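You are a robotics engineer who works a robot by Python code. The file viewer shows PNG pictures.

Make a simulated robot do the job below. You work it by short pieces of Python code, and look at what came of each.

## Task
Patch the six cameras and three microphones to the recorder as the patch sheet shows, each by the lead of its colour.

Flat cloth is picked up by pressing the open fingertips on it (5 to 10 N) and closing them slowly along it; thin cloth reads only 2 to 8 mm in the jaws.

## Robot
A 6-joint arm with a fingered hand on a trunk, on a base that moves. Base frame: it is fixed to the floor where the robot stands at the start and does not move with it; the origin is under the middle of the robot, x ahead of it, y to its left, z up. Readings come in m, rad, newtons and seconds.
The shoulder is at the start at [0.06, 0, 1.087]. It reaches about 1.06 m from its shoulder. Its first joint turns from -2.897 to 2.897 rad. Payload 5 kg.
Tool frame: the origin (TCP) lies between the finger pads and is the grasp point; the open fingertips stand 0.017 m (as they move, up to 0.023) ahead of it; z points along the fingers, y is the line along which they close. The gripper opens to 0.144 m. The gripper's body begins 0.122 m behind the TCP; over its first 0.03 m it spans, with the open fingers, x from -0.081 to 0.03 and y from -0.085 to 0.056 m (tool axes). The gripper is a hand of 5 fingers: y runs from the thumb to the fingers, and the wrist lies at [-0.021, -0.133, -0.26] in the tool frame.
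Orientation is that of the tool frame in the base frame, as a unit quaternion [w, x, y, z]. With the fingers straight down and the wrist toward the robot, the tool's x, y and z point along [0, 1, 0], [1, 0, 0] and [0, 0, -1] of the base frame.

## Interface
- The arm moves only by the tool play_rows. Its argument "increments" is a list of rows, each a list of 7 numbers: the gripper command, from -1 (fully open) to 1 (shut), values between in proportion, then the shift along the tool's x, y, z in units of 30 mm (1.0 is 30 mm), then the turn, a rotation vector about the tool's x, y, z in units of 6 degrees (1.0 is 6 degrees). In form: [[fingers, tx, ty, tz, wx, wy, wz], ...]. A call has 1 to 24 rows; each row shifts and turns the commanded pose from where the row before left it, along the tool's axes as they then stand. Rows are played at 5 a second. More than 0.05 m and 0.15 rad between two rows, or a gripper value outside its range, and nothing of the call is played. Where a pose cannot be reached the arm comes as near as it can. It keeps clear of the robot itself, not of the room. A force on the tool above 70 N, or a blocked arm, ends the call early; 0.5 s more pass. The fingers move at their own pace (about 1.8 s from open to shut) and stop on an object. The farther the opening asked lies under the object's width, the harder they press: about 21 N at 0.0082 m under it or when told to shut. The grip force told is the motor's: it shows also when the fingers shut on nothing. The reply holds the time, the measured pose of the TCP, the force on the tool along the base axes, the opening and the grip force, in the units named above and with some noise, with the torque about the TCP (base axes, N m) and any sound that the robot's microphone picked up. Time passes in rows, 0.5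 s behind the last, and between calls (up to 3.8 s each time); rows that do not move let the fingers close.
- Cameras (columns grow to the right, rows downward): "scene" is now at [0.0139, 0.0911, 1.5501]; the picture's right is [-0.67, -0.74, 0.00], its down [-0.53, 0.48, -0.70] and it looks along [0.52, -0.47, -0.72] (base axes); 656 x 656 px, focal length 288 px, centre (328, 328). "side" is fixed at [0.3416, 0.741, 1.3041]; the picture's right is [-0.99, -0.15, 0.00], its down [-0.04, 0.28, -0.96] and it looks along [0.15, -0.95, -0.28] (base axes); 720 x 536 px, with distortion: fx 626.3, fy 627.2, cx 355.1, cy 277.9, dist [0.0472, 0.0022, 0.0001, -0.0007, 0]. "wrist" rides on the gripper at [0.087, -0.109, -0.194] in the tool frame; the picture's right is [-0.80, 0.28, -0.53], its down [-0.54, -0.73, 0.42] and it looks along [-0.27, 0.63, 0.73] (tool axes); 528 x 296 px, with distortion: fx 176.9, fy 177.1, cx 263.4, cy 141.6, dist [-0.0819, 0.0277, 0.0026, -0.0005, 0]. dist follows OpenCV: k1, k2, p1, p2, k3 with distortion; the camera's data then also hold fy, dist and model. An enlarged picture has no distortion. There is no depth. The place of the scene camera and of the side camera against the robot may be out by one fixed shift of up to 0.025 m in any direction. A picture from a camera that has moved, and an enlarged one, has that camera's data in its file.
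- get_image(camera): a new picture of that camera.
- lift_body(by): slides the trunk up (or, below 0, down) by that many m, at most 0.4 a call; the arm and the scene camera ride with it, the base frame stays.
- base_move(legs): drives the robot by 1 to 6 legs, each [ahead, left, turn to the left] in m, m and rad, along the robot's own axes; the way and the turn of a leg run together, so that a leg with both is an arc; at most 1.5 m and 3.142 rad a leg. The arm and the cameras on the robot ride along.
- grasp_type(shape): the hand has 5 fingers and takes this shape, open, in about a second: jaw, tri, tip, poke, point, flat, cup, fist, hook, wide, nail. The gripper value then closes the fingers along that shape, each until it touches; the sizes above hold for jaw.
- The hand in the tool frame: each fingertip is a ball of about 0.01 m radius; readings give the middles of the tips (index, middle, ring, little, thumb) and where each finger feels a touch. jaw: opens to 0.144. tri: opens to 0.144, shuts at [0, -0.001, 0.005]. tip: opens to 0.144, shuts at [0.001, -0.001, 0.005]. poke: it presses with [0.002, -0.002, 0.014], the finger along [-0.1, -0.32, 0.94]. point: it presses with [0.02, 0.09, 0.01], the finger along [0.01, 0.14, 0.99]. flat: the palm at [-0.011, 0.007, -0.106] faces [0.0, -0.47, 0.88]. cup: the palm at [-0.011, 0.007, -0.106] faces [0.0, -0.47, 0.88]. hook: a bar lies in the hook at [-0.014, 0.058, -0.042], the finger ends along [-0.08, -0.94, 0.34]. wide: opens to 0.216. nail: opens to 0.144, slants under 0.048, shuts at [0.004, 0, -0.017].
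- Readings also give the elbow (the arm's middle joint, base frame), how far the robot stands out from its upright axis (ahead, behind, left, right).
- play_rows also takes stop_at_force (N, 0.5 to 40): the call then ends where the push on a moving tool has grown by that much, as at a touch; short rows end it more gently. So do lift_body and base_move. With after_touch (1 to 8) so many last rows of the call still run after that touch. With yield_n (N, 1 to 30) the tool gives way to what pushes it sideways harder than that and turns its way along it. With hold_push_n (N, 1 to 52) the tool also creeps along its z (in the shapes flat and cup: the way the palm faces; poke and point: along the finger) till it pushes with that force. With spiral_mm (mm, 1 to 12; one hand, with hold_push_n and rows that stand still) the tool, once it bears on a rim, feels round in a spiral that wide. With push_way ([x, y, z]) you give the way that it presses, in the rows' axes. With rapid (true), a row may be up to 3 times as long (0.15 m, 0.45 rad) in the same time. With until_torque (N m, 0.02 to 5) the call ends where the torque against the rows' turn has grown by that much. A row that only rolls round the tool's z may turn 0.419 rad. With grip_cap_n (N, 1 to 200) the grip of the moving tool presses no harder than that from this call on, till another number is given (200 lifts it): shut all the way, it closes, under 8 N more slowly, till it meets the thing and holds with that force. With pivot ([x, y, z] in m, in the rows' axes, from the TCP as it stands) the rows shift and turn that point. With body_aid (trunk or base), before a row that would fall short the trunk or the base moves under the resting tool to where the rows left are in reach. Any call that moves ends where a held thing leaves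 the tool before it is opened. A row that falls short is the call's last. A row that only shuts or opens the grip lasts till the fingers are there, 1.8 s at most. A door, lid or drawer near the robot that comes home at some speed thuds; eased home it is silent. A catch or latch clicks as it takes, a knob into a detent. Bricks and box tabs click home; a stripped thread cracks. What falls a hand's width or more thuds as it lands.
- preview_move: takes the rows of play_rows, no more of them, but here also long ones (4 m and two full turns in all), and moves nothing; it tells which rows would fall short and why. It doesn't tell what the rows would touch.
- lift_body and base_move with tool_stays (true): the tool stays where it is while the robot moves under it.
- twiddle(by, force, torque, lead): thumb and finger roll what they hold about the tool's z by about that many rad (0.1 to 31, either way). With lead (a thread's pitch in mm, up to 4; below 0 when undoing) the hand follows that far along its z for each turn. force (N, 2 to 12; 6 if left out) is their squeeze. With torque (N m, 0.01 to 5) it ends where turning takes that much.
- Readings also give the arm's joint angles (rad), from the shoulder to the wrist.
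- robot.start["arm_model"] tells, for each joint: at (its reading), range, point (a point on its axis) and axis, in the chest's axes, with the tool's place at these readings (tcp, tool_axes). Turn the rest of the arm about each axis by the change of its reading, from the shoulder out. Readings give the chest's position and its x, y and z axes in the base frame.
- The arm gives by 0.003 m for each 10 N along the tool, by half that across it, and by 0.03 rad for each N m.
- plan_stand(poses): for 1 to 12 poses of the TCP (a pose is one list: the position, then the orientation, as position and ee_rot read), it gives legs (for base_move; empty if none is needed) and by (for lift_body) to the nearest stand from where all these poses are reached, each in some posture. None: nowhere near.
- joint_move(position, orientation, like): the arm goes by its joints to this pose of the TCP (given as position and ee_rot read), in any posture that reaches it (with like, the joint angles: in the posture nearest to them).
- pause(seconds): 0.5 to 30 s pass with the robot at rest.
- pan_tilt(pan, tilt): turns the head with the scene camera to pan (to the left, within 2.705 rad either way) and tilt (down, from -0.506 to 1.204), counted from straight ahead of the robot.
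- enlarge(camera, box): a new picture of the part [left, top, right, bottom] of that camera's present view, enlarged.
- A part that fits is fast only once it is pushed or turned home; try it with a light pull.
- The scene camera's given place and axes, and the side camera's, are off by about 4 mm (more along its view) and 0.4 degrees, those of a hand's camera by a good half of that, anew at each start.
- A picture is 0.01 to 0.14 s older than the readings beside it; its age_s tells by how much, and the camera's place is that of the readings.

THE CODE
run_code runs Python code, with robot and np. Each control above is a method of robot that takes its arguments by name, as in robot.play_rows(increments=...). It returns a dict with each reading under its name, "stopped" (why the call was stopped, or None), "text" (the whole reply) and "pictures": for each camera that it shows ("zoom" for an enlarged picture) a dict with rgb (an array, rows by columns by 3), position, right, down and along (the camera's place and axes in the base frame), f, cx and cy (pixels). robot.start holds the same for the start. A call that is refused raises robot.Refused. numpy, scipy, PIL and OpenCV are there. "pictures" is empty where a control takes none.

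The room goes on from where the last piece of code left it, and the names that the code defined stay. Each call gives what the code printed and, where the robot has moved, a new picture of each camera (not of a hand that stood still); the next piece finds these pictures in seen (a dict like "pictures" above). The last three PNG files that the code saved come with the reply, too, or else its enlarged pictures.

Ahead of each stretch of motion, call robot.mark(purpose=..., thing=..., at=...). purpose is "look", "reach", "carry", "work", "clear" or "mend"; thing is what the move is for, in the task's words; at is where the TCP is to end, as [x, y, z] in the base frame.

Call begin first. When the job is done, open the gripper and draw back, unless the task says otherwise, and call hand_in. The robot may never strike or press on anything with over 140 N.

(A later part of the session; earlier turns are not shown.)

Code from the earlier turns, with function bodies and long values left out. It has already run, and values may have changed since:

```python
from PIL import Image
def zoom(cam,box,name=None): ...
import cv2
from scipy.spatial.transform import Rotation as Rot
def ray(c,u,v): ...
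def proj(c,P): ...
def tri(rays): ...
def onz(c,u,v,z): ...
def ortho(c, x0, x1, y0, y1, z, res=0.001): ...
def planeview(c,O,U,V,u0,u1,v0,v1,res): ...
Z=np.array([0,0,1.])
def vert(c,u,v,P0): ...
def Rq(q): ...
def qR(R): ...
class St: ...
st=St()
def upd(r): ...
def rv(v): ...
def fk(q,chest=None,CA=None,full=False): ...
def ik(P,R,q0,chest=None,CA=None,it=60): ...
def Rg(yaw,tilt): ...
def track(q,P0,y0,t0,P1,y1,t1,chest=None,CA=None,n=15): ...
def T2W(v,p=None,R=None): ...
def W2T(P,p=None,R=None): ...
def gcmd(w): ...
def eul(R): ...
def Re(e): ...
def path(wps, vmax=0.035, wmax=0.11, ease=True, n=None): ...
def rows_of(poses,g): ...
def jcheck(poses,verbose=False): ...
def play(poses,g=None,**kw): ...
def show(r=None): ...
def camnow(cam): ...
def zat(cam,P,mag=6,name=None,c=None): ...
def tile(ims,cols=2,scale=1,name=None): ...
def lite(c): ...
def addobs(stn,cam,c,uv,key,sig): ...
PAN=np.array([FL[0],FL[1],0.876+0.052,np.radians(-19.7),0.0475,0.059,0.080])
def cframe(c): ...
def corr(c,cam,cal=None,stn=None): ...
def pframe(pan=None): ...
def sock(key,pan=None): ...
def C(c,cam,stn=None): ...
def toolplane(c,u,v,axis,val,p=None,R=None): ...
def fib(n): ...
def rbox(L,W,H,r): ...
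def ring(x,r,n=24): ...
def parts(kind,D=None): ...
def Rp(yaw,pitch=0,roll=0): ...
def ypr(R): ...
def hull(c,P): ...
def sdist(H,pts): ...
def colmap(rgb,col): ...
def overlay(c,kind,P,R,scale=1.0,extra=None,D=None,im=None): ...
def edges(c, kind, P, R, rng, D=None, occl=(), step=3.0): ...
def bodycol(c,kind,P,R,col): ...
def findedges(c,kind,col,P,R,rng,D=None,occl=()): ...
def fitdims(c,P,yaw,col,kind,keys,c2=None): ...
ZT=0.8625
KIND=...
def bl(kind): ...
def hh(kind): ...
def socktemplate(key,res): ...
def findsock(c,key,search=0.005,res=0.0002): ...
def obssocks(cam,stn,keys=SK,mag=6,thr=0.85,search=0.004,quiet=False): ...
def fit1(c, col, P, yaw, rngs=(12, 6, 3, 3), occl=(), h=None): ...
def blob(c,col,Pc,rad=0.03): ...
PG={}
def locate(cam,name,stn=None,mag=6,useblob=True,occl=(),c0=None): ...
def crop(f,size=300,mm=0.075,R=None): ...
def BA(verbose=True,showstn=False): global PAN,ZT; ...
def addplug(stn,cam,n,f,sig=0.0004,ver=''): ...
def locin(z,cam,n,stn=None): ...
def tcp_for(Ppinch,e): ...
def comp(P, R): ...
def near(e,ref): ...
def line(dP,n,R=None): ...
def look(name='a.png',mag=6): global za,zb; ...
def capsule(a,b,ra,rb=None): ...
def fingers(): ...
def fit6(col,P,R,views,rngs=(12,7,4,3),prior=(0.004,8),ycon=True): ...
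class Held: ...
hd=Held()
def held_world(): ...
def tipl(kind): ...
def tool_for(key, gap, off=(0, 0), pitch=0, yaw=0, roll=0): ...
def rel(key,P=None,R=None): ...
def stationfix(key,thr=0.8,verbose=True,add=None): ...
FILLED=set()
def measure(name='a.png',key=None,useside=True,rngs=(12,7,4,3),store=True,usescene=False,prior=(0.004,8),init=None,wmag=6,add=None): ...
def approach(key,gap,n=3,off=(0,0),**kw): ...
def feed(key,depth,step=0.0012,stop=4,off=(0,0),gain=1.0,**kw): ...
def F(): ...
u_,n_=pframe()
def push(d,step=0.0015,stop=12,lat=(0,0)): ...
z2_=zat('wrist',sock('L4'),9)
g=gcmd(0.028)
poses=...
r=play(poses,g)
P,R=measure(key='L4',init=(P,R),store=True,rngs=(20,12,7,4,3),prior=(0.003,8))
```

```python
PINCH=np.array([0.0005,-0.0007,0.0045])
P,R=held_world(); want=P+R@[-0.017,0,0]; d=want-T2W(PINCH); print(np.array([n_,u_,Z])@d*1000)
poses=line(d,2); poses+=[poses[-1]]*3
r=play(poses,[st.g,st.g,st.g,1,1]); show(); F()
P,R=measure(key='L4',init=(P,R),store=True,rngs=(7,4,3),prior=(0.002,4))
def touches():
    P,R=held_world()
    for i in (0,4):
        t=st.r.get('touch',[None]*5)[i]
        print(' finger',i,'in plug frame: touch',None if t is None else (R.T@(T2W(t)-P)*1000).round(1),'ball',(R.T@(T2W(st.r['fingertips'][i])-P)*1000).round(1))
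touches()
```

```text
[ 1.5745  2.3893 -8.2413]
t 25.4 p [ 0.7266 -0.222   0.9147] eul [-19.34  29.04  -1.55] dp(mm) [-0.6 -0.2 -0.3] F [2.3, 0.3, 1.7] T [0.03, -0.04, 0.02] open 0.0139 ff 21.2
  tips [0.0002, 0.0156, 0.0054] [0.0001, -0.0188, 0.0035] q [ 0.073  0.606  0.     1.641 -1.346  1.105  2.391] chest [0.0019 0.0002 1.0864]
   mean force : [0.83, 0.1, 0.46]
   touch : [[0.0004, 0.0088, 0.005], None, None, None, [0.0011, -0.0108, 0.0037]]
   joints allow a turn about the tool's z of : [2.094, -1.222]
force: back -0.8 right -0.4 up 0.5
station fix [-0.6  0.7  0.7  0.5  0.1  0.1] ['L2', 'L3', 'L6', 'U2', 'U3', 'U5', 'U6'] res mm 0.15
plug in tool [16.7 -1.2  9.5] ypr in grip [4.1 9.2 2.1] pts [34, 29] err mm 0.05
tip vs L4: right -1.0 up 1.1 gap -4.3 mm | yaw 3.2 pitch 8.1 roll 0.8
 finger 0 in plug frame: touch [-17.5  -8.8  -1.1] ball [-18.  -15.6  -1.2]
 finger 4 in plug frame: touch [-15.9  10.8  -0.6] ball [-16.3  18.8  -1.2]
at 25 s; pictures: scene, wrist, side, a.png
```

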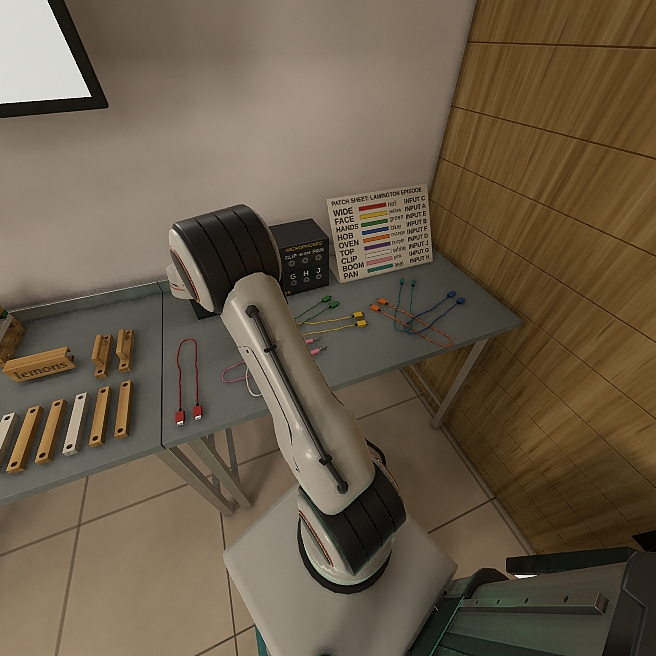

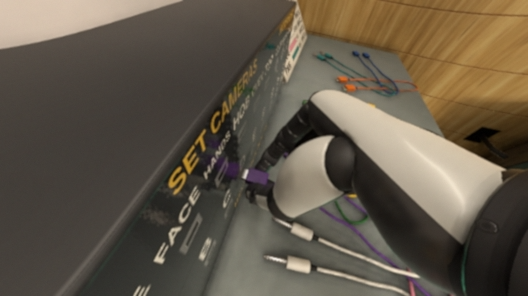

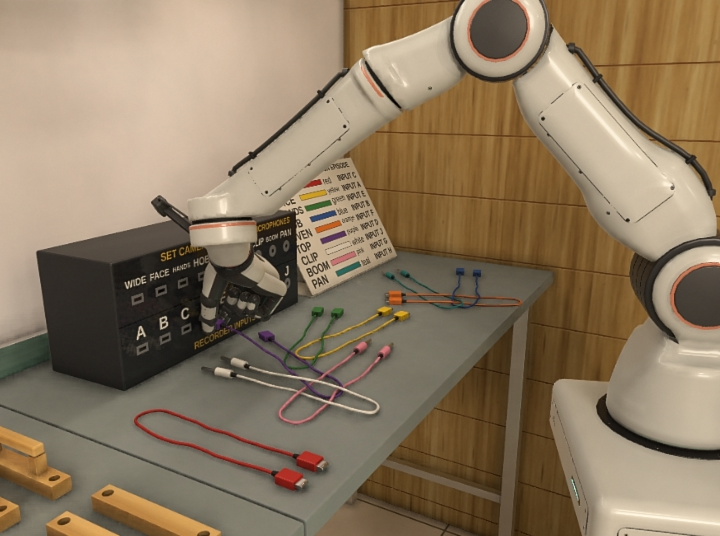

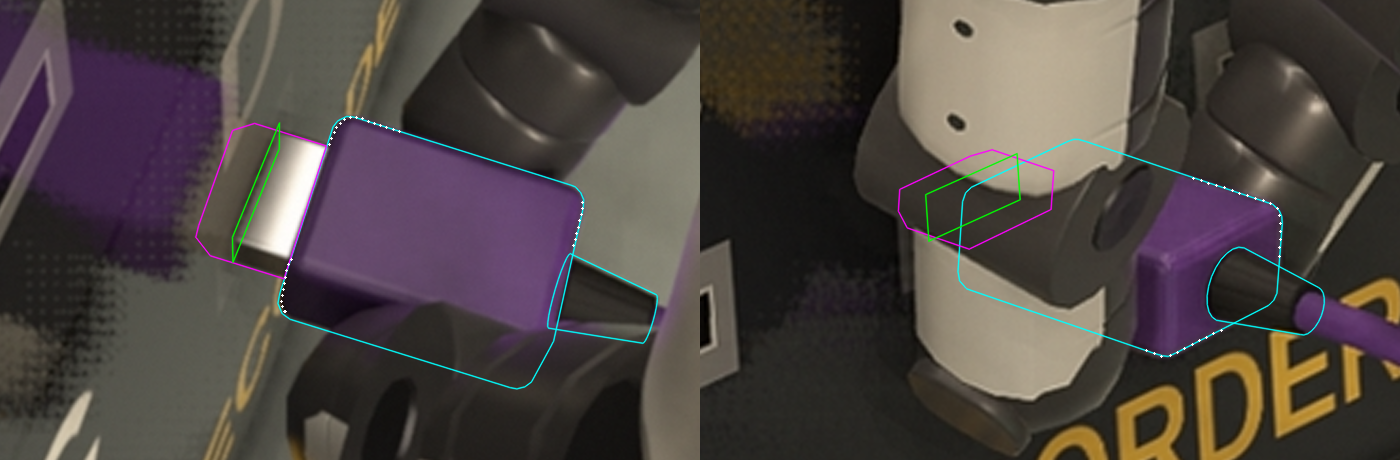

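```python
robot.mark(purpose='work',thing='push purple plug home in input D',at=list(sock('L4')-n_*0.02))
def level_poses(key,n=2,fy=1.0,fp=1.0):
    P,R=held_world(); e=ypr(R); u,nn=pframe()
    dR=Rp(e[0]+fy*(np.degrees(PAN[3])-e[0]),e[1]*(1-fp),e[2] if KIND[hd.col]=='jack' else 0)@R.T; w=Rot.from_matrix(dR).as_rotvec(); piv=sock(key)+nn*0.001+(st.cp-st.p)
    return [(piv+rv(w*s)@(st.cp-piv),rv(w*s)@st.cR) for s in np.arange(1,n+1)/n]
poses=level_poses('L4',3,fy=0.7); p_,R_=poses[-1]
poses+=[(p_+n_*0.0015*(i+1),R_) for i in range(7)]
r=play(poses,stop_at_force=16); print(r['text']); show(); F(); rel('L4')
P,R=measure(key='L4',rngs=(14,7,4,3),prior=(0.003,5)); touches()
```

```text
t: 27.9
position: [0.7322, -0.2258, 0.9181]
ee_rot: [0.059, 0.966, -0.185, 0.172]
ft_force: [-11.9, 2.8, 0.5]
ft_torque: [0.05, 0.03, -0.02]
opening: 0.0145
finger_force: 21.1
shape: tip
fingertips: [[0.0017, 0.0174, 0.0062], [-0.0114, -0.003, -0.0833], [-0.0359, -0.0058, -0.093], [-0.0525, -0.0084, -0.1013], [-0.0046, -0.0174, 0.0036]]
touch: [[0.001, 0.0101, 0.005], -, -, -, [-0.0014, -0.0094, 0.0038]]
joint angles: [0.079, 0.696, 0.0, 1.438, -1.253, 1.307, 2.091]
elbow: [0.3161, -0.019, 1.3315]
joints allow a turn about the tool's z of: [2.094, -1.571]
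trunk travel left (down, up): [-0.496, 0.094]
robot x, y, heading: [0.0025, 0.001, 0.004]
stands out: [0.81, 0.319, 0.319, 0.319]
chest position: [0.0023, -0.0001, 1.0859]
chest axes: [[1.0, 0.0, -0.0006], [0.0, 1.0, -0.0003], [0.0006, 0.0003, 1.0]]
head pan, tilt: [-0.733, 0.798]
t 27.9 p [ 0.7322 -0.2258  0.9181] eul [-21.12  20.73  -3.08] dp(mm) [-5.5 -1.6 -0.5] F [-11.9, 2.8, 0.5] T [0.05, 0.03, -0.02] open 0.0145 ff 21.1
  tips [0.0017, 0.0174, 0.0062] [-0.0046, -0.0174, 0.0036] q [ 0.079  0.696  0.     1.438 -1.253  1.307  2.091] chest [ 0.0023 -0.0001  1.0859]
   touch : [[0.001, 0.0101, 0.005], None, None, None, [-0.0014, -0.0094, 0.0038]]
   joints allow a turn about the tool's z of : [2.094, -1.571]
force: back 12.2 right 1.2 up 0.5
tip vs L4: right 2.0 up 0.3 gap -10.7 mm | yaw 0.9 pitch -0.3 roll -0.1
station fix [0. 0. 0. 0. 0. 0.] [] res mm None
plug in tool [17.4 -0.7 12.7] ypr in grip [  7.7  10.5 -19.2] pts [40, 15] err mm 0.1
tip vs L4: right 2.1 up -2.2 gap -12.5 mm | yaw 4.4 pitch 1.0 roll -20.8
 finger 0 in plug frame: touch [-19.3  -8.5  -0.8] ball [-19.2 -15.3  -3.9]
 finger 4 in plug frame: touch [-19.4  10.1   5.5] ball [-21.4  18.3   7.3]
at 28 s; pictures: scene, wrist, side, a.png
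```

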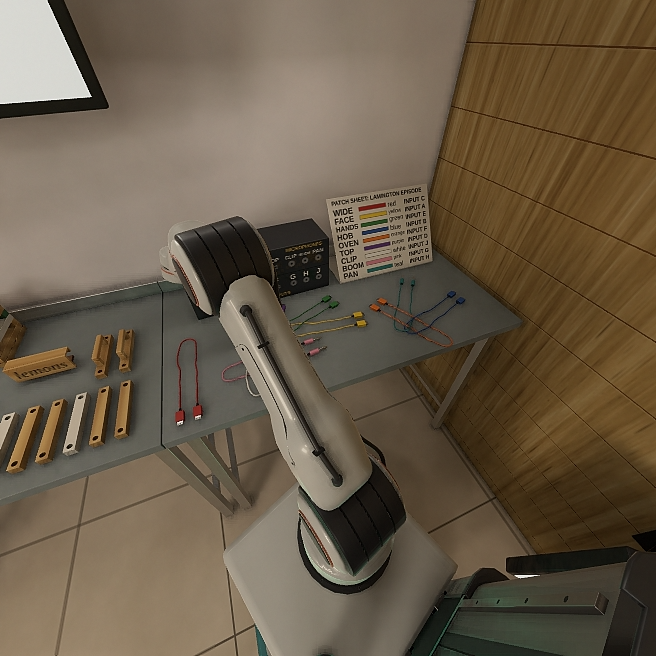

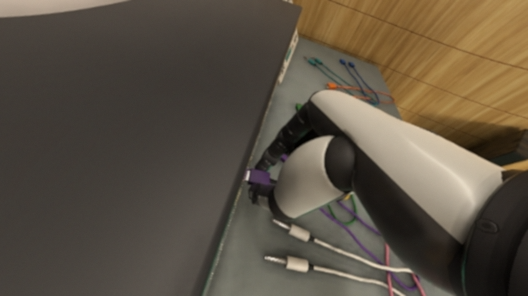

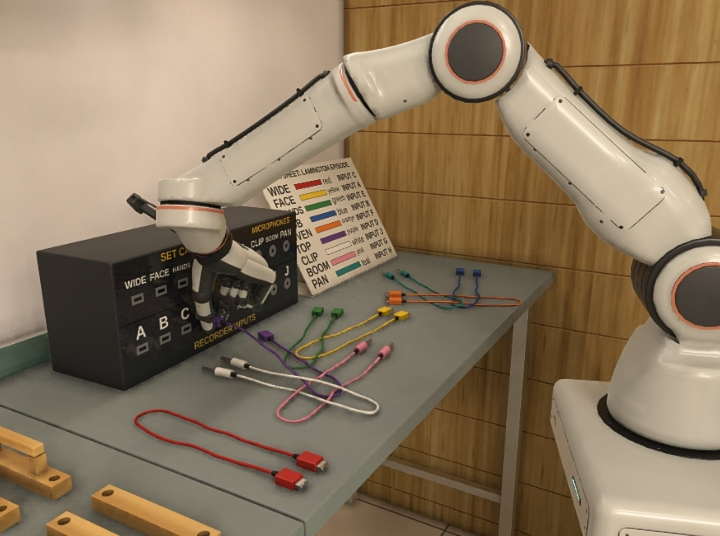

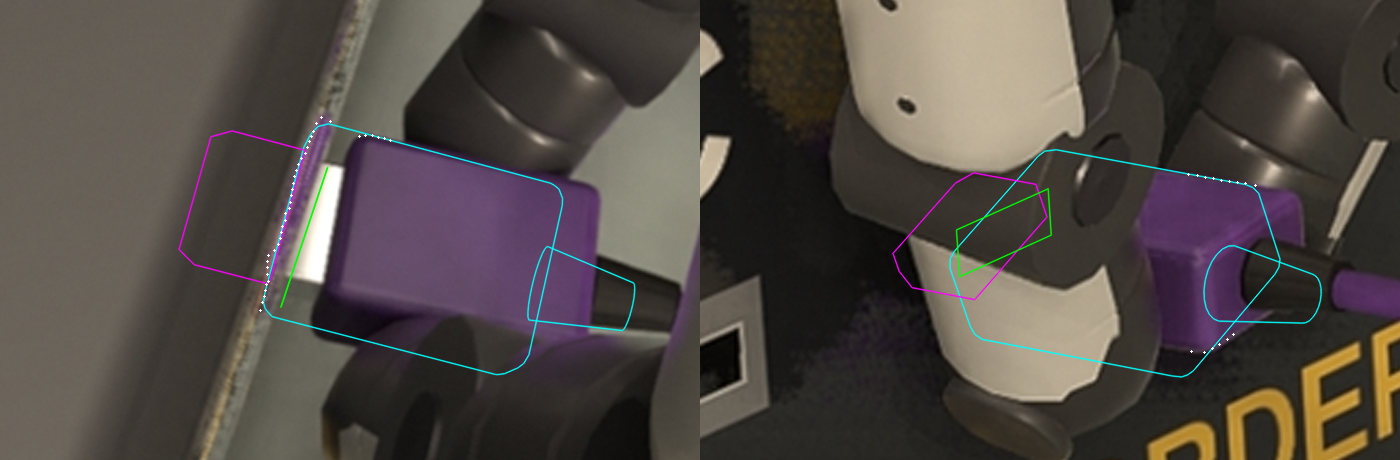

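```python
R=Rp(-14,0,0); P=sock('L4')+n_*0.0065-R@[0.010,0,0]
P,R=measure(key='L4',init=(P,R),rngs=(12,7,4,3),prior=(0.002,5)); touches()
z2_=zat('wrist',sock('L4')-n_*0.012,8); tile([z2_],1,2,'c.png');
```

```text
station fix [0. 0. 0. 0. 0. 0.] [] res mm None
plug in tool [13.7 -2.   8.6] ypr in grip [10.7 11.5  0. ] pts [24, 30] err mm 0.03
tip vs L4: right -0.1 up 0.4 gap -7.5 mm | yaw 7.4 pitch 1.8 roll -1.1
 finger 0 in plug frame: touch [-15.1  -9.5  -0.2] ball [-15.4 -16.9  -0.8]
 finger 4 in plug frame: touch [-14.2  10.2  -0.5] ball [-15.8  18.5  -1.7]
at 28 s; pictures: a.png, c.png
```

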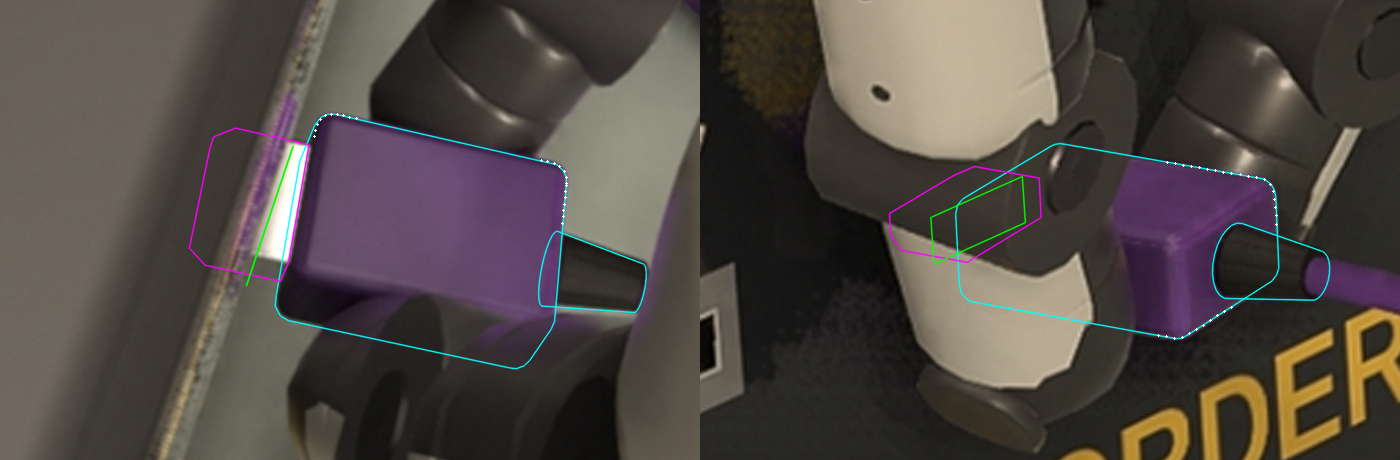

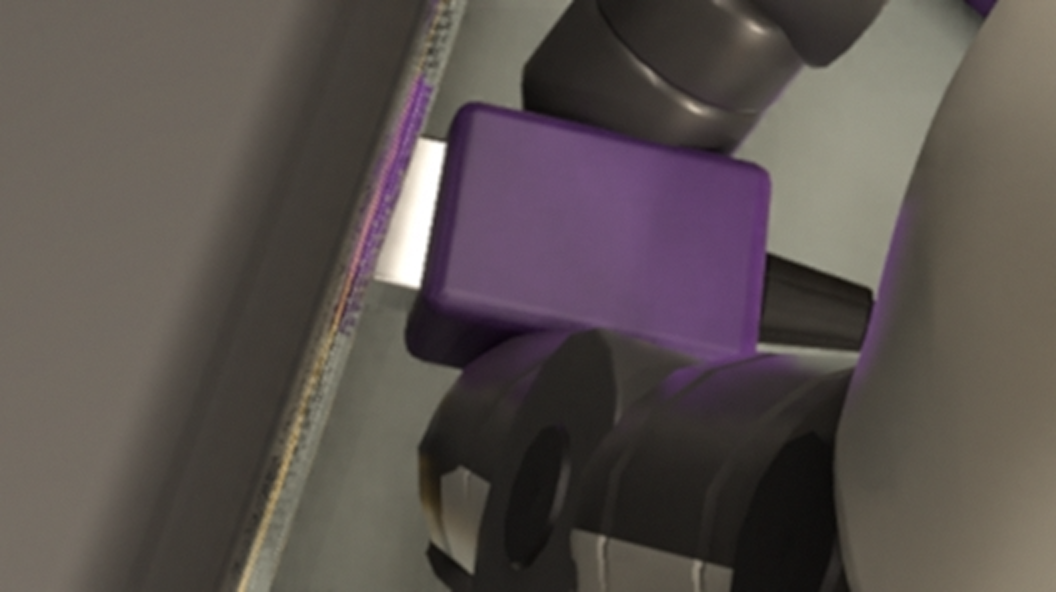

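```python
p_,R_=st.cp.copy(),st.cR.copy(); piv=p_+R_@PINCH
poses=[]
for i in range(4):
    s=(i+1)/4; dR=rv([0,0,-np.radians(3)*s]); poses.append((piv+dR@(p_-piv)-u_*0.004*s+n_*0.003*s,dR@R_))
r=play(poses,stop_at_force=10); print(r['text']); show(); F()
R=Rp(-17,0,0); P=sock('L4')+n_*0.009-R@[0.010,0,0]
P,R=measure(key='L4',init=(P,R),rngs=(7,4,3),prior=(0.002,5)); touches()
z2_=zat('wrist',sock('L4')-n_*0.012,8); tile([z2_],1,2,'c.png');
```

```text
t: 29.4
position: [0.7363, -0.2228, 0.9186]
ee_rot: [0.06, 0.96, -0.213, 0.171]
ft_force: [-14.3, 1.2, 0.0]
ft_torque: [0.01, 0.07, -0.02]
opening: 0.0144
finger_force: 20.8
shape: tip
fingertips: [[0.0017, 0.0174, 0.0062], [-0.0114, -0.003, -0.0833], [-0.0359, -0.0058, -0.093], [-0.0525, -0.0084, -0.1013], [-0.0022, -0.0168, 0.0028]]
touch: [[0.0005, 0.0111, 0.0052], -, -, -, [-0.0015, -0.0087, 0.0043]]
joint angles: [0.07, 0.73, 0.0, 1.379, -1.246, 1.377, 2.082]
elbow: [0.3258, -0.0182, 1.3254]
joints allow a turn about the tool's z of: [2.094, -1.571]
trunk travel left (down, up): [-0.496, 0.094]
robot x, y, heading: [0.0025, 0.001, 0.004]
stands out: [0.82, 0.319, 0.319, 0.319]
chest position: [0.0023, -0.0004, 1.0859]
chest axes: [[1.0, -0.0003, -0.0005], [0.0003, 1.0, -0.0002], [0.0005, 0.0002, 1.0]]
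head pan, tilt: [-0.733, 0.798]
heard: snap
t 29.4 p [ 0.7363 -0.2228  0.9186] eul [-24.54  20.73  -2.6 ] dp(mm) [-5.5 -1.5 -0. ] F [-14.3, 1.2, 0.0] T [0.01, 0.07, -0.02] open 0.0144 ff 20.8
  tips [0.0017, 0.0174, 0.0062] [-0.0022, -0.0168, 0.0028] q [ 0.07   0.73   0.     1.379 -1.246  1.377  2.082] chest [ 0.0023 -0.0004  1.0859]
   touch : [[0.0005, 0.0111, 0.0052], None, None, None, [-0.0015, -0.0087, 0.0043]]
   joints allow a turn about the tool's z of : [2.094, -1.571]
   heard : snap
force: back 13.9 right 3.5 up 0.0
station fix [0. 0. 0. 0. 0. 0.] [] res mm None
plug in tool [13.2 -1.   8.4] ypr in grip [ 8.  10.7  1. ] pts [15, 37] err mm 0.04
tip vs L4: right -1.4 up 0.9 gap -9.9 mm | yaw 1.5 pitch 1.2 roll -0.1
 finger 0 in plug frame: touch [-14.6 -10.2  -0.7] ball [-14.  -16.7  -1. ]
 finger 4 in plug frame: touch [-14.    9.7  -1.4] ball [-14.   17.9  -0.6]
at 29 s; pictures: scene, wrist, side, a.png, c.png
```

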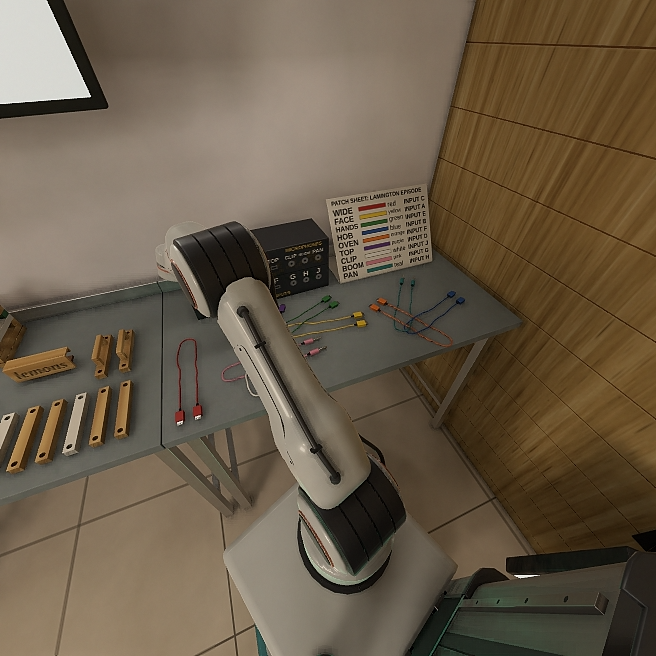

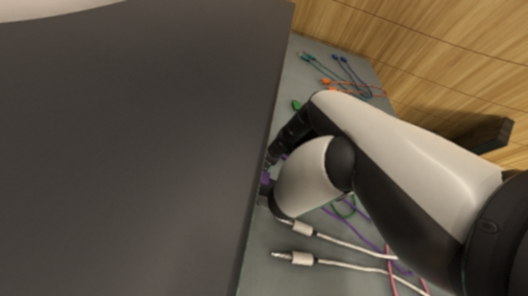

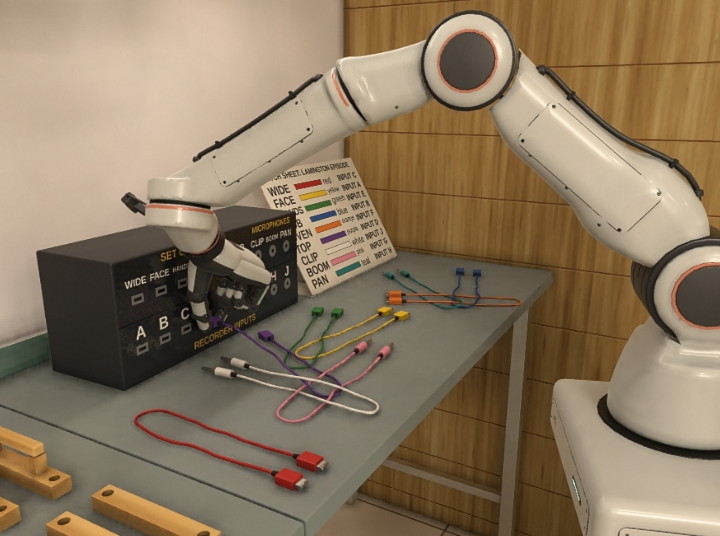

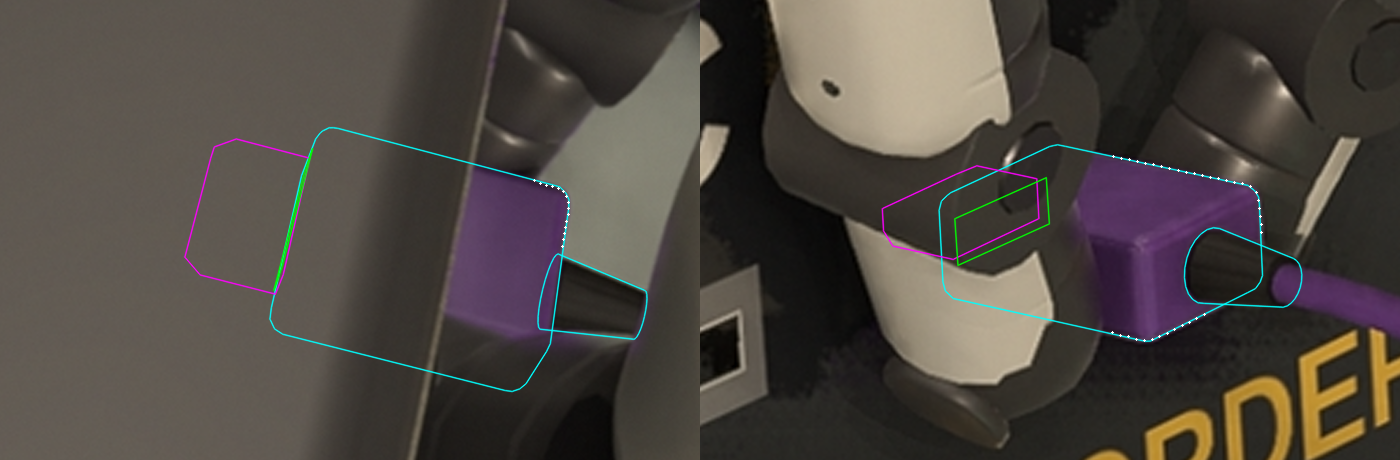

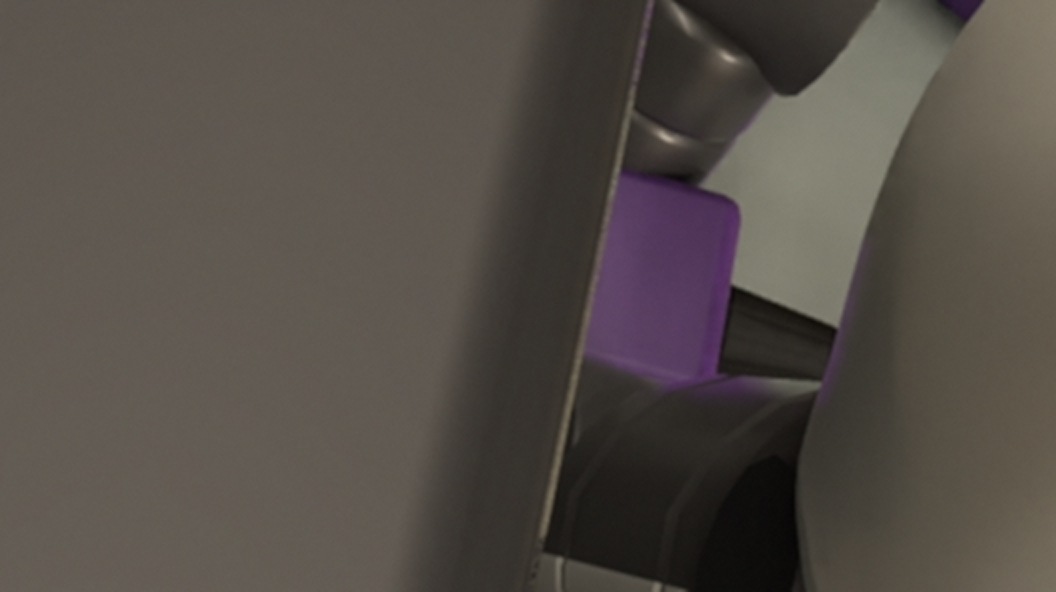

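```python
def relax(pull=0.0012,n=3):
    u,nn=pframe(); d=st.p-st.cp; d=nn*(d@nn)+0.5*u*(d@u)-nn*pull
    poses=line(d,n); poses+=[poses[-1]]*2
    return play(poses)
robot.mark(purpose='work',thing='light pull on purple plug in input D',at=list(st.p))
r=relax(); show(); F()
```

```text
t 30.5 p [ 0.7333 -0.222   0.9176] eul [-24.12  20.65  -2.92] dp(mm) [-2.4 -1.1 -1. ] F [-3.2, 0.3, -0.7] T [-0.03, 0.02, 0.08] open 0.0142 ff 21.3
  tips [0.0017, 0.0174, 0.0062] [-0.0003, -0.0179, 0.0045] q [ 0.07   0.719  0.     1.393 -1.248  1.37   2.086] chest [0.0019 0.0008 1.0873]
   mean force : [-4.16, 0.3, -0.9]
   touch : [[-0.0004, 0.0107, 0.0046], None, None, None, [0.0003, -0.0104, 0.0038]]
   joints allow a turn about the tool's z of : [1.92, -1.571]
force: back 4.0 right 1.1 up -0.9
at 31 s; pictures: scene, wrist, side
```

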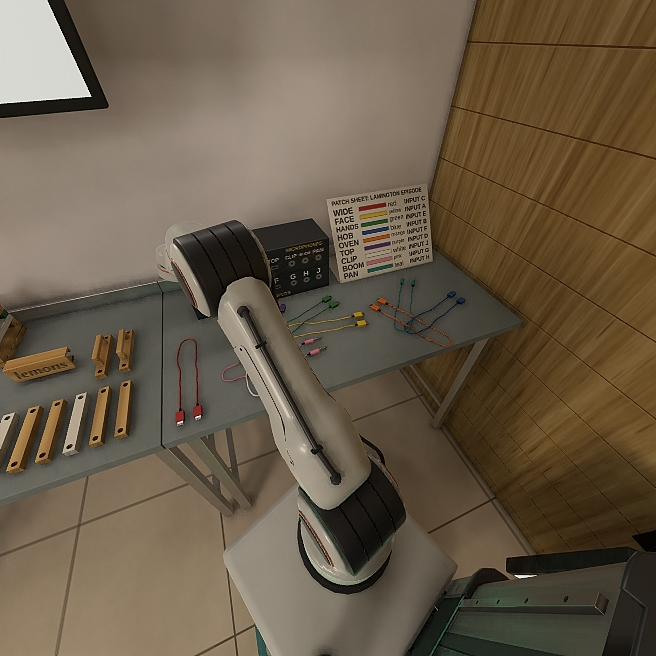

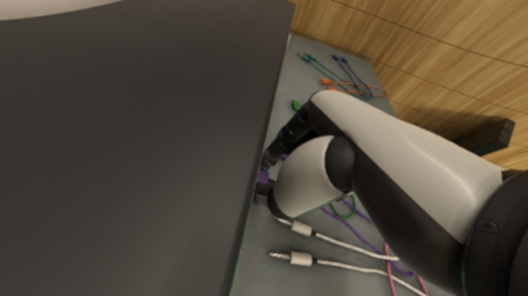

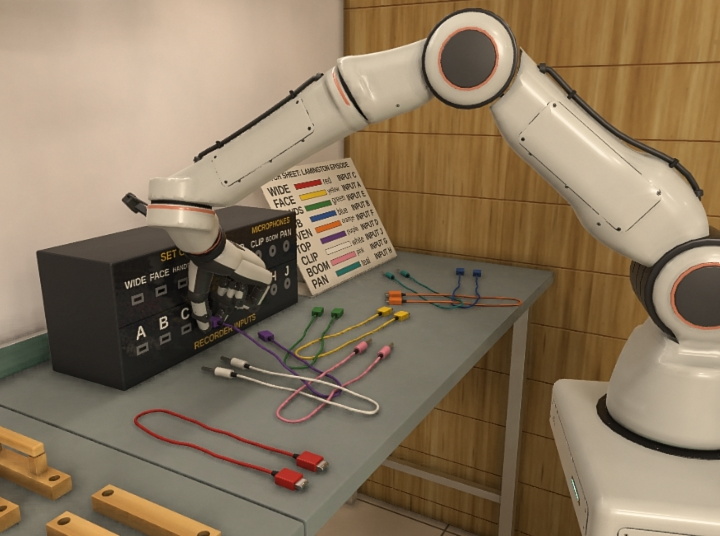

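```python
poses=line(-n_*0.0042,2); poses+=[poses[-1]]*2
r=play(poses); show(); F()
def chain(a,b,ra,rb,n): return [np.r_[np.array(a)+(np.array(b)-np.array(a))*s,ra+(rb-ra)*s] for s in np.linspace(0,1,n)]
HAND=np.array(chain([0,-0.022,0.004],[0,-0.035,-0.024],0.011,0.016,3)+chain([0,-0.038,-0.04],[0.002,-0.042,-0.072],0.014,0.016,3)+chain([0.005,-0.04,-0.09],[0.008,-0.036,-0.125],0.02,0.022,3)
 +chain([0,0.02,0.005],[0,0.036,-0.013],0.01,0.013,3)+chain([0.002,0.045,-0.028],[0.004,0.055,-0.045],0.012,0.015,2)+chain([0.006,0.05,-0.065],[0.01,0.04,-0.10],0.013,0.016,3)
 +chain([-0.014,0.012,-0.045],[-0.014,0.048,-0.046],0.013,0.014,3)+chain([-0.037,0.0,-0.058],[-0.04,0.04,-0.055],0.013,0.014,3)+chain([-0.056,-0.008,-0.069],[-0.066,0.022,-0.063],0.013,0.014,3)
 +chain([-0.062,0.015,-0.09],[-0.055,-0.02,-0.13],0.018,0.026,3)+chain([-0.02,0.0,-0.125],[-0.021,-0.05,-0.15],0.035,0.036,3)
 +chain([-0.021,-0.07,-0.176],[-0.021,-0.105,-0.223],0.033,0.033,4)+chain([0.02,-0.085,-0.185],[0.08,-0.115,-0.2],0.009,0.009,5)+[[0.091,-0.118,-0.205,0.02]])
def spheres(P,R,q):
    S=np.c_[P+HAND[:,:3]@R.T,HAND[:,3]]
    _,_,pts,axs=fk(q,None,None,True); w=P+R@[-0.0217,-0.133,-0.26]; a6=axs[4]; a5=axs[3]
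    w5=w-a6*0.05
    ex=[np.r_[w+R@[0,0.006,0.008],0.040],np.r_[w-a6*0.012,0.047],np.r_[w5,0.042]]+[np.r_[w5-a5*s,0.038+0.03*s] for s in (0.06,0.12,0.18,0.24)]
    return np.r_[S,np.array(ex)]
def boxdist(S):
    u,n=pframe(); d=S[:,:3]-np.r_[PAN[:2],ZT]; X=np.c_[d@u,d@n,d[:,2]]
    lo=np.array([-0.043,0,-1]);hi=np.array([0.44,0.165,0.2]); e=np.maximum(lo-X,X-hi)
    return np.linalg.norm(np.maximum(e,0),axis=1)+np.minimum(e.max(1),0)-S[:,3]
cs=C(zoom('side',[110,130,350,360]),'side'); im=cs['rgb'].copy()
for s in spheres(st.p,st.R,st.q):
    uv=proj(cs,s[:3]); cv2.circle(im,tuple(np.round(uv).astype(int).tolist()),int(s[3]*cs['f']/((s[:3]-cs['position'])@cs['along'])),(0,255,0),1)
for k in [(-0.043,0,0),(-0.043,0,0.2),(0.44,0,0),(0.44,0,0.2),(-0.043,0.165,0.2),(0.44,0.165,0.2)]:
    uv=proj(cs,np.r_[PAN[:2],ZT]+u_*k[0]+n_*k[1]+Z*k[2]); cv2.circle(im,tuple(np.round(uv).astype(int).tolist()),3,(255,0,0),-1)
Image.fromarray(cv2.resize(im,None,fx=1.6,fy=1.6)).save('a.png')
d=boxdist(spheres(st.p,st.R,st.q)); print('now',d.min(),d.argmin())
def grasp_pose(n,yaw=None,tilt=30,back=0.004,side=0.0,roll=0):
    Pc,y0=PG[n]; yaw=y0 if yaw is None else yaw; e=[yaw,tilt,roll]; R=Re(e)
    pin=Pc+Rp(y0)@[-back,side,0]; pin[2]=ZT+0.0142
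    return pin-R@PINCH,e
PG['green1'][1]=-89.7;PG['green2'][1]=-93.7
for n in ('green1','green2'):
    for yaw in (PG[n][1],-80,-70,-60):
        out=[]
        for tilt in (10,20,30,38):
            P,e=grasp_pose(n,yaw,tilt); q,er=ik(P,Re(e),[0.5,1.0,0,0.9,-1.2,2.0,2.1]); d=boxdist(spheres(P,Re(e),q)); out.append((tilt,round(d.min()*1000),int(d.argmin()),round(er,3)))
        print(n,yaw,out)
```

```text
t 31.4 p [ 0.7322 -0.2215  0.9197] eul [-24.03  20.85  -2.78] dp(mm) [ 0.5 -2.   1.1] F [3.2, 0.3, -4.8] T [0.01, 0.05, 0.09] open 0.0139 ff 20.7
  tips [0.0007, 0.0152, 0.0059] [0.001, -0.0193, 0.0047] q [ 0.068  0.707  0.     1.412 -1.25   1.361  2.093] chest [ 0.003  -0.0002  1.0868]
   mean force : [3.24, 0.03, -4.15]
   touch : [[0.0013, 0.0091, 0.0055], None, None, None, [0.002, -0.0109, 0.0049]]
   joints allow a turn about the tool's z of : [1.92, -1.571]
force: back -3.1 right -1.1 up -4.2
now 0.004978414926765911 0
green1 -89.7 [(10, -15, 33, np.float64(0.0)), (20, -13, 34, np.float64(0.0)), (30, -14, 42, np.float64(0.0)), (38, -25, 42, np.float64(0.0))]
green1 -80 [(10, -3, 34, np.float64(0.0)), (20, 5, 37, np.float64(0.0)), (30, 5, 42, np.float64(0.0)), (38, 4, 43, np.float64(0.0))]
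green1 -70 [(10, 2, 37, np.float64(0.0)), (20, 11, 38, np.float64(0.0)), (30, 20, 39, np.float64(0.0)), (38, 21, 41, np.float64(0.0))]
green1 -60 [(10, 8, 38, np.float64(0.0)), (20, 19, 39, np.float64(0.0)), (30, 25, 41, np.float64(0.0)), (38, 35, 41, np.float64(0.0))]
green2 -93.7 [(10, 12, 34, np.float64(0.0)), (20, 12, 35, np.float64(0.0)), (30, 1, 42, np.float64(0.0)), (38, -6, 43, np.float64(0.0))]
green2 -80 [(10, 15, 39, np.float64(0.0)), (20, 22, 41, np.float64(0.0)), (30, 28, 41, np.float64(0.0)), (38, 33, 41, np.float64(0.0))]
green2 -70 [(10, 16, 41, np.float64(0.0)), (20, 25, 41, np.float64(0.0)), (30, 37, 41, np.float64(0.0)), (38, 50, 41, np.float64(0.0))]
green2 -60 [(10, 16, 41, np.float64(0.0)), (20, 30, 41, np.float64(0.0)), (30, 51, 41, np.float64(0.0)), (38, 69, 41, np.float64(0.0))]
at 31 s; pictures: scene, wrist, side, a.png
```

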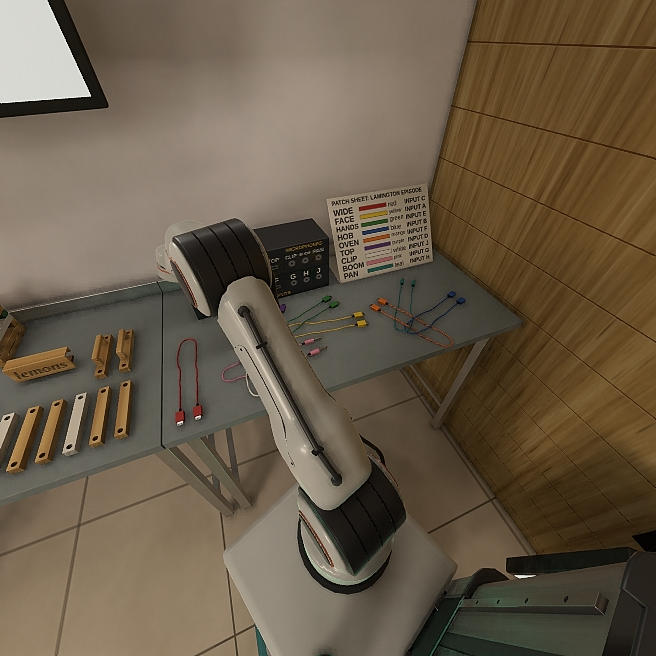

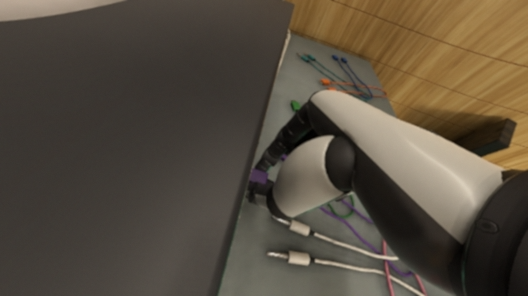

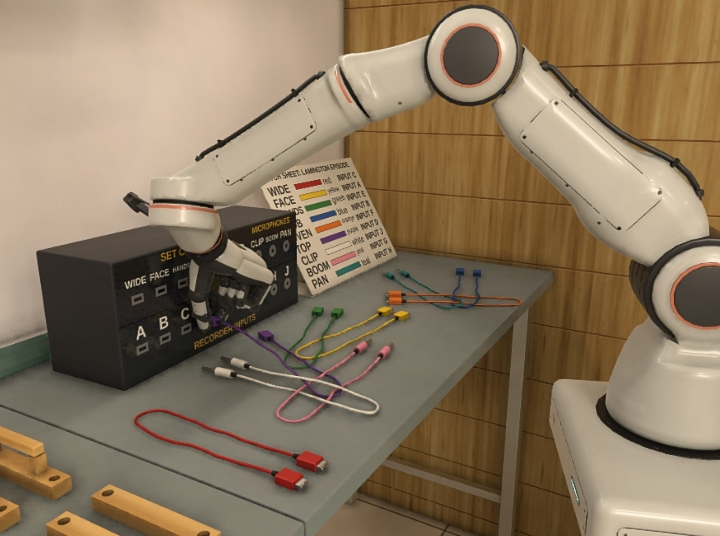

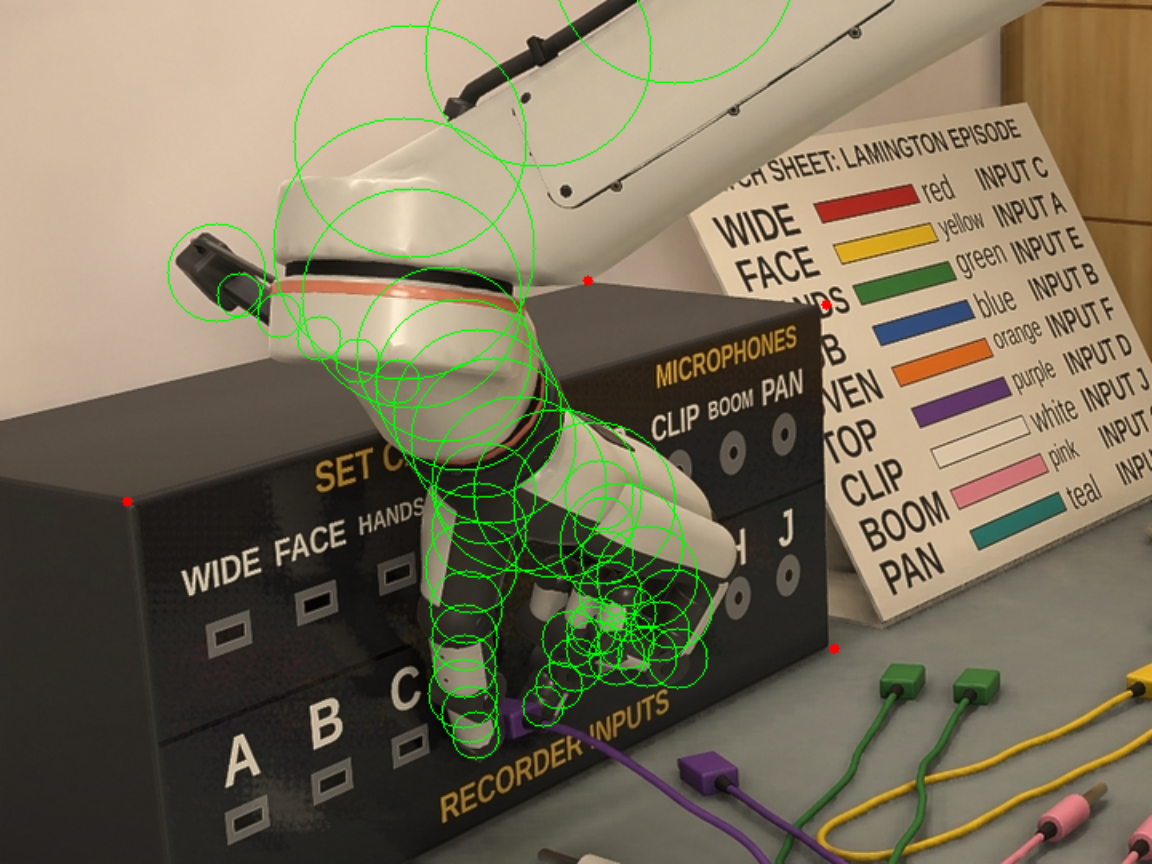

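```python
FILLED.add('L4')
def spheres(P,R,q):
    S=np.c_[P+HAND[:,:3]@R.T,HAND[:,3]]
    _,_,pts,axs=fk(q,None,None,True); w=P+R@[-0.0217,-0.133,-0.26]; a6=axs[4]; a5=axs[3]
    w5=w-a6*0.012; b1=np.cross(a6,a5); b1/=np.linalg.norm(b1); b2=np.cross(a6,b1)
    ex=[np.r_[w+R@[0,0.006,0.008],0.040],np.r_[w5,0.045]]+[np.r_[w5-a5*s,0.038+0.03*s] for s in (0.05,0.10,0.15,0.20,0.25)]
    ex+=[np.r_[w+a6*0.016+0.038*(b1*np.cos(t)+b2*np.sin(t)),0.011] for t in np.arange(12)*np.pi/6]
    return np.r_[S,np.array(ex)]
def segdist(S,a,b):
    t=np.clip((S[:,:3]-a)@(b-a)/((b-a)@(b-a)),0,1); return np.linalg.norm(S[:,:3]-a-t[:,None]*(b-a),axis=1)-S[:,3]
def plugdist(S,skip=()):
    u,n=pframe(); d=np.full(len(S),1.0)
    for k in FILLED:
        if k in skip: continue
        O=sock(k); X=np.c_[(S[:,:3]-O)@u,-(S[:,:3]-O)@n,S[:,2]-O[2]]
        if int(k[1])<=6:
            e=np.abs(X-[0,0.014,0])-[0.010,0.014,0.006]; d=np.minimum(d,np.linalg.norm(np.maximum(e,0),axis=1)+np.minimum(e.max(1),0)-S[:,3])
        else: d=np.minimum(d,segdist(S,O,O-n*0.026)-0.007)
        d=np.minimum(d,segdist(S,O,O-n*0.038)-0.0035)
    return d
def ccheck(poses,skip=()):
    q=st.q.copy(); mb=(1,0,0); mp=(1,0,0); mt=1; mx=0; we=0
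    for i,(P,R) in enumerate(poses):
        q2,e=ik(P,R,q); mx=max(mx,np.abs(q2-q).max()); we=max(we,e); q=q2
        S=spheres(P,R,q); d=boxdist(S); dp=plugdist(S,skip)
        if d.min()<mb[0]: mb=(d.min(),i,int(d.argmin()))
        if dp.min()<mp[0]: mp=(dp.min(),i,int(dp.argmin()))
        mt=min(mt,(S[:,2]-S[:,3]).min()-ZT)
    print('rows %d, box %.0f mm (row %d, ball %d), plugs %.0f mm (row %d, ball %d), table %.0f, joint step %.2f, ik err %.4f, q'%(len(poses),mb[0]*1000,mb[1],mb[2],mp[0]*1000,mp[1],mp[2],mt*1000,mx,we),q.round(2))
    return mb[0],mp[0],we
OPEN=gcmd(0.027)
Pg,eg=grasp_pose('green1',-75,28,back=0.003,side=0.0012)
e0=eul(st.cR)
robot.mark(purpose='clear',thing='purple plug in input D',at=list(st.p-n_*0.015+Z*0.025))
r=play([(st.cp-Z*0.0007+n_*0.001,st.cR)],OPEN)
poses=path([(st.cp-n_*0.010+Z*0.016,e0),(st.cp-n_*0.05+u_*0.07+Z*0.035,[-38,24,0]),(Pg+Z*0.06-n_*0.012-u_*0.012,[-70,28,0]),(Pg+Z*0.024,eg)],vmax=0.03,wmax=0.11)
ccheck(poses); ccheck([(Pg,Re(eg))])
```

```text
rows 13, box 10 mm (row 0, ball 0), plugs -3 mm (row 0, ball 9), table 27, joint step 0.12, ik err 0.0000, q [ 0.4   0.9   0.    1.16 -1.28  1.76  2.33]
rows 1, box 11 mm (row 0, ball 58), plugs 125 mm (row 0, ball 33), table 3, joint step 0.36, ik err 0.0000, q [ 0.4   0.93  0.    1.16 -1.26  1.72  2.37]
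at 32 s; pictures: scene, wrist, side
```

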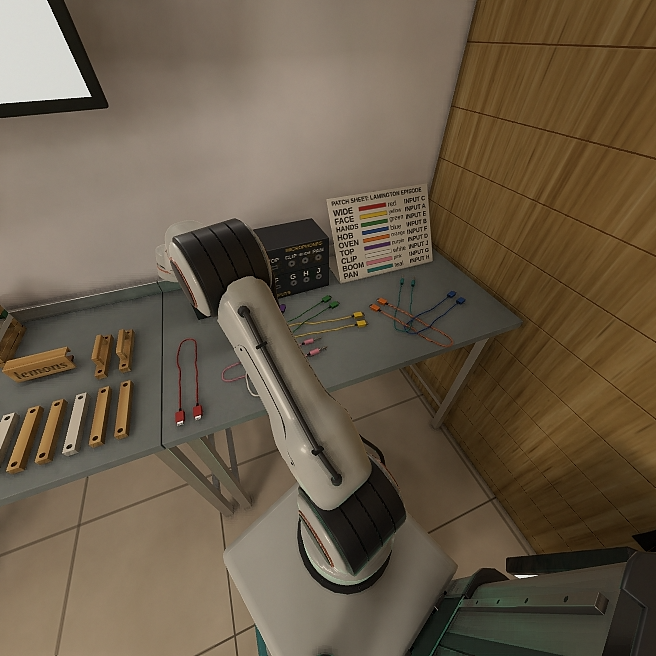

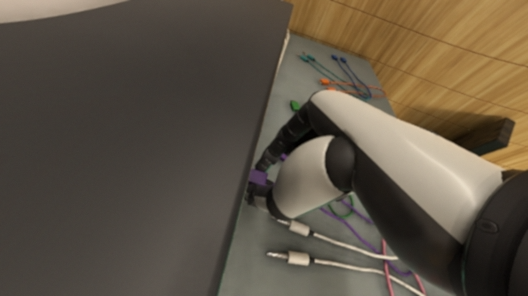

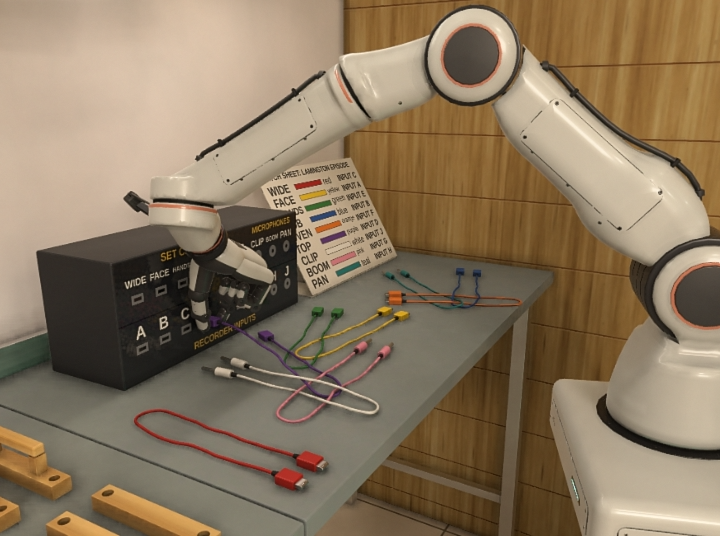

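```python
HAND=np.r_[HAND,[[-0.004,-0.027,0.012,0.006],[0.004,-0.027,0.012,0.006],[0,0.024,0.012,0.006]]]; HAND[0,1]=-0.024; HAND[9,1]=0.022
show()
robot.mark(purpose='reach',thing='green lead, first plug',at=list(Pg))
poses=path([(st.cp-n_*0.008+Z*0.026,e0),(st.cp-n_*0.05+u_*0.07+Z*0.040,[-38,24,0]),(Pg+Z*0.06-n_*0.012-u_*0.012,[-70,28,0]),(Pg+Z*0.024,eg)],vmax=0.03,wmax=0.11)
ccheck(poses)
r=play(poses); show()
def seeplug(n,name='a.png',mag=5,useblob=False,side=True,rngs=None):
    th,ix,rest=fingers(); col=n[:-1]; kind=KIND[col]; Pc,yaw=PG[n]
    z=zat('wrist',Pc,mag); c=C(z,'wrist')
    if useblob:
        b=blob(c,col,Pc)
        if b is not None: Pc=onz(c,*b,ZT+hh(kind))
    P,yaw,E,e=fit1(c,col,Pc+Rp(yaw)@[bl(kind)/2,0,0],yaw,rngs or (12,7,4,3),th+ix); Pc2=P-Rp(yaw)@[bl(kind)/2,0,0]
    print(n,'moved',((Pc2-PG[n][0])*1000).round(1),'yaw',round(yaw,1),'pts',len(E),'err',round(e,2)); PG[n]=[Pc2,yaw]
    im=overlay(c,kind,P,Rp(yaw),1.6,E); ims=[im]
    if side:
        cs=C(zat('side',Pc2+Z*0.01,6),'side'); ims.append(cv2.resize(overlay(cs,kind,P,Rp(yaw),1.0),(int(720*im.shape[0]/540),im.shape[0])))
    Image.fromarray(np.concatenate(ims,1)).save(name)
    R=Rp(yaw)
    for i,nm in((0,'index'),(4,'thumb')): print('  ',nm,'ball from plug middle (fwd,left,over table)',np.r_[(R.T@(T2W(st.r['fingertips'][i])-Pc2))[:2],T2W(st.r['fingertips'][i])[2]-ZT].round(4)*1000)
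seeplug('green1')
```

```text
t 32.1 p [ 0.7308 -0.2207  0.9207] eul [-24.38  20.89  -2.83] dp(mm) [-1.9 -0.8  2.8] F [-0.3, -0.6, -0.3] T [0.0, 0.0, 0.02] open 0.0158 ff 0.0
  tips [0.0008, 0.0179, 0.0061] [0.0012, -0.0213, 0.0049] q [ 0.068  0.709  0.     1.408 -1.248  1.365  2.093] chest [ 0.0017 -0.0004  1.0865]
   touch : [None, None, None, None, [0.0016, -0.0113, 0.0048]]
   joints allow a turn about the tool's z of : [1.92, -1.571]
rows 13, box 5 mm (row 0, ball 43), plugs -1 mm (row 0, ball 9), table 23, joint step 0.12, ik err 0.0001, q [ 0.4   0.9   0.    1.16 -1.28  1.76  2.33]
t 35.8 p [ 0.5976 -0.4343  0.9024] eul [-74.83  27.73  -0.06] dp(mm) [-0.8  1.8  0.8] F [0.3, 0.6, 0.0] T [-0.03, 0.01, -0.01] open 0.0282 ff 0.1
  tips [-0.0002, 0.0239, 0.0066] [0.0011, -0.0257, 0.0045] q [ 0.4    0.888  0.     1.166 -1.276  1.756  2.328] chest [ 0.0014 -0.0004  1.0867]
   joints allow a turn about the tool's z of : [1.222, -2.269]
green1 moved [ 1.6  0.2 -0. ] yaw -90.1 pts 48 err 0.04
   index ball from plug middle (fwd,left,over table) [  2.2 -24.9  36.8]
   thumb ball from plug middle (fwd,left,over table) [-10.6  23.   39.2]
at 36 s; pictures: scene, wrist, side, a.png
```

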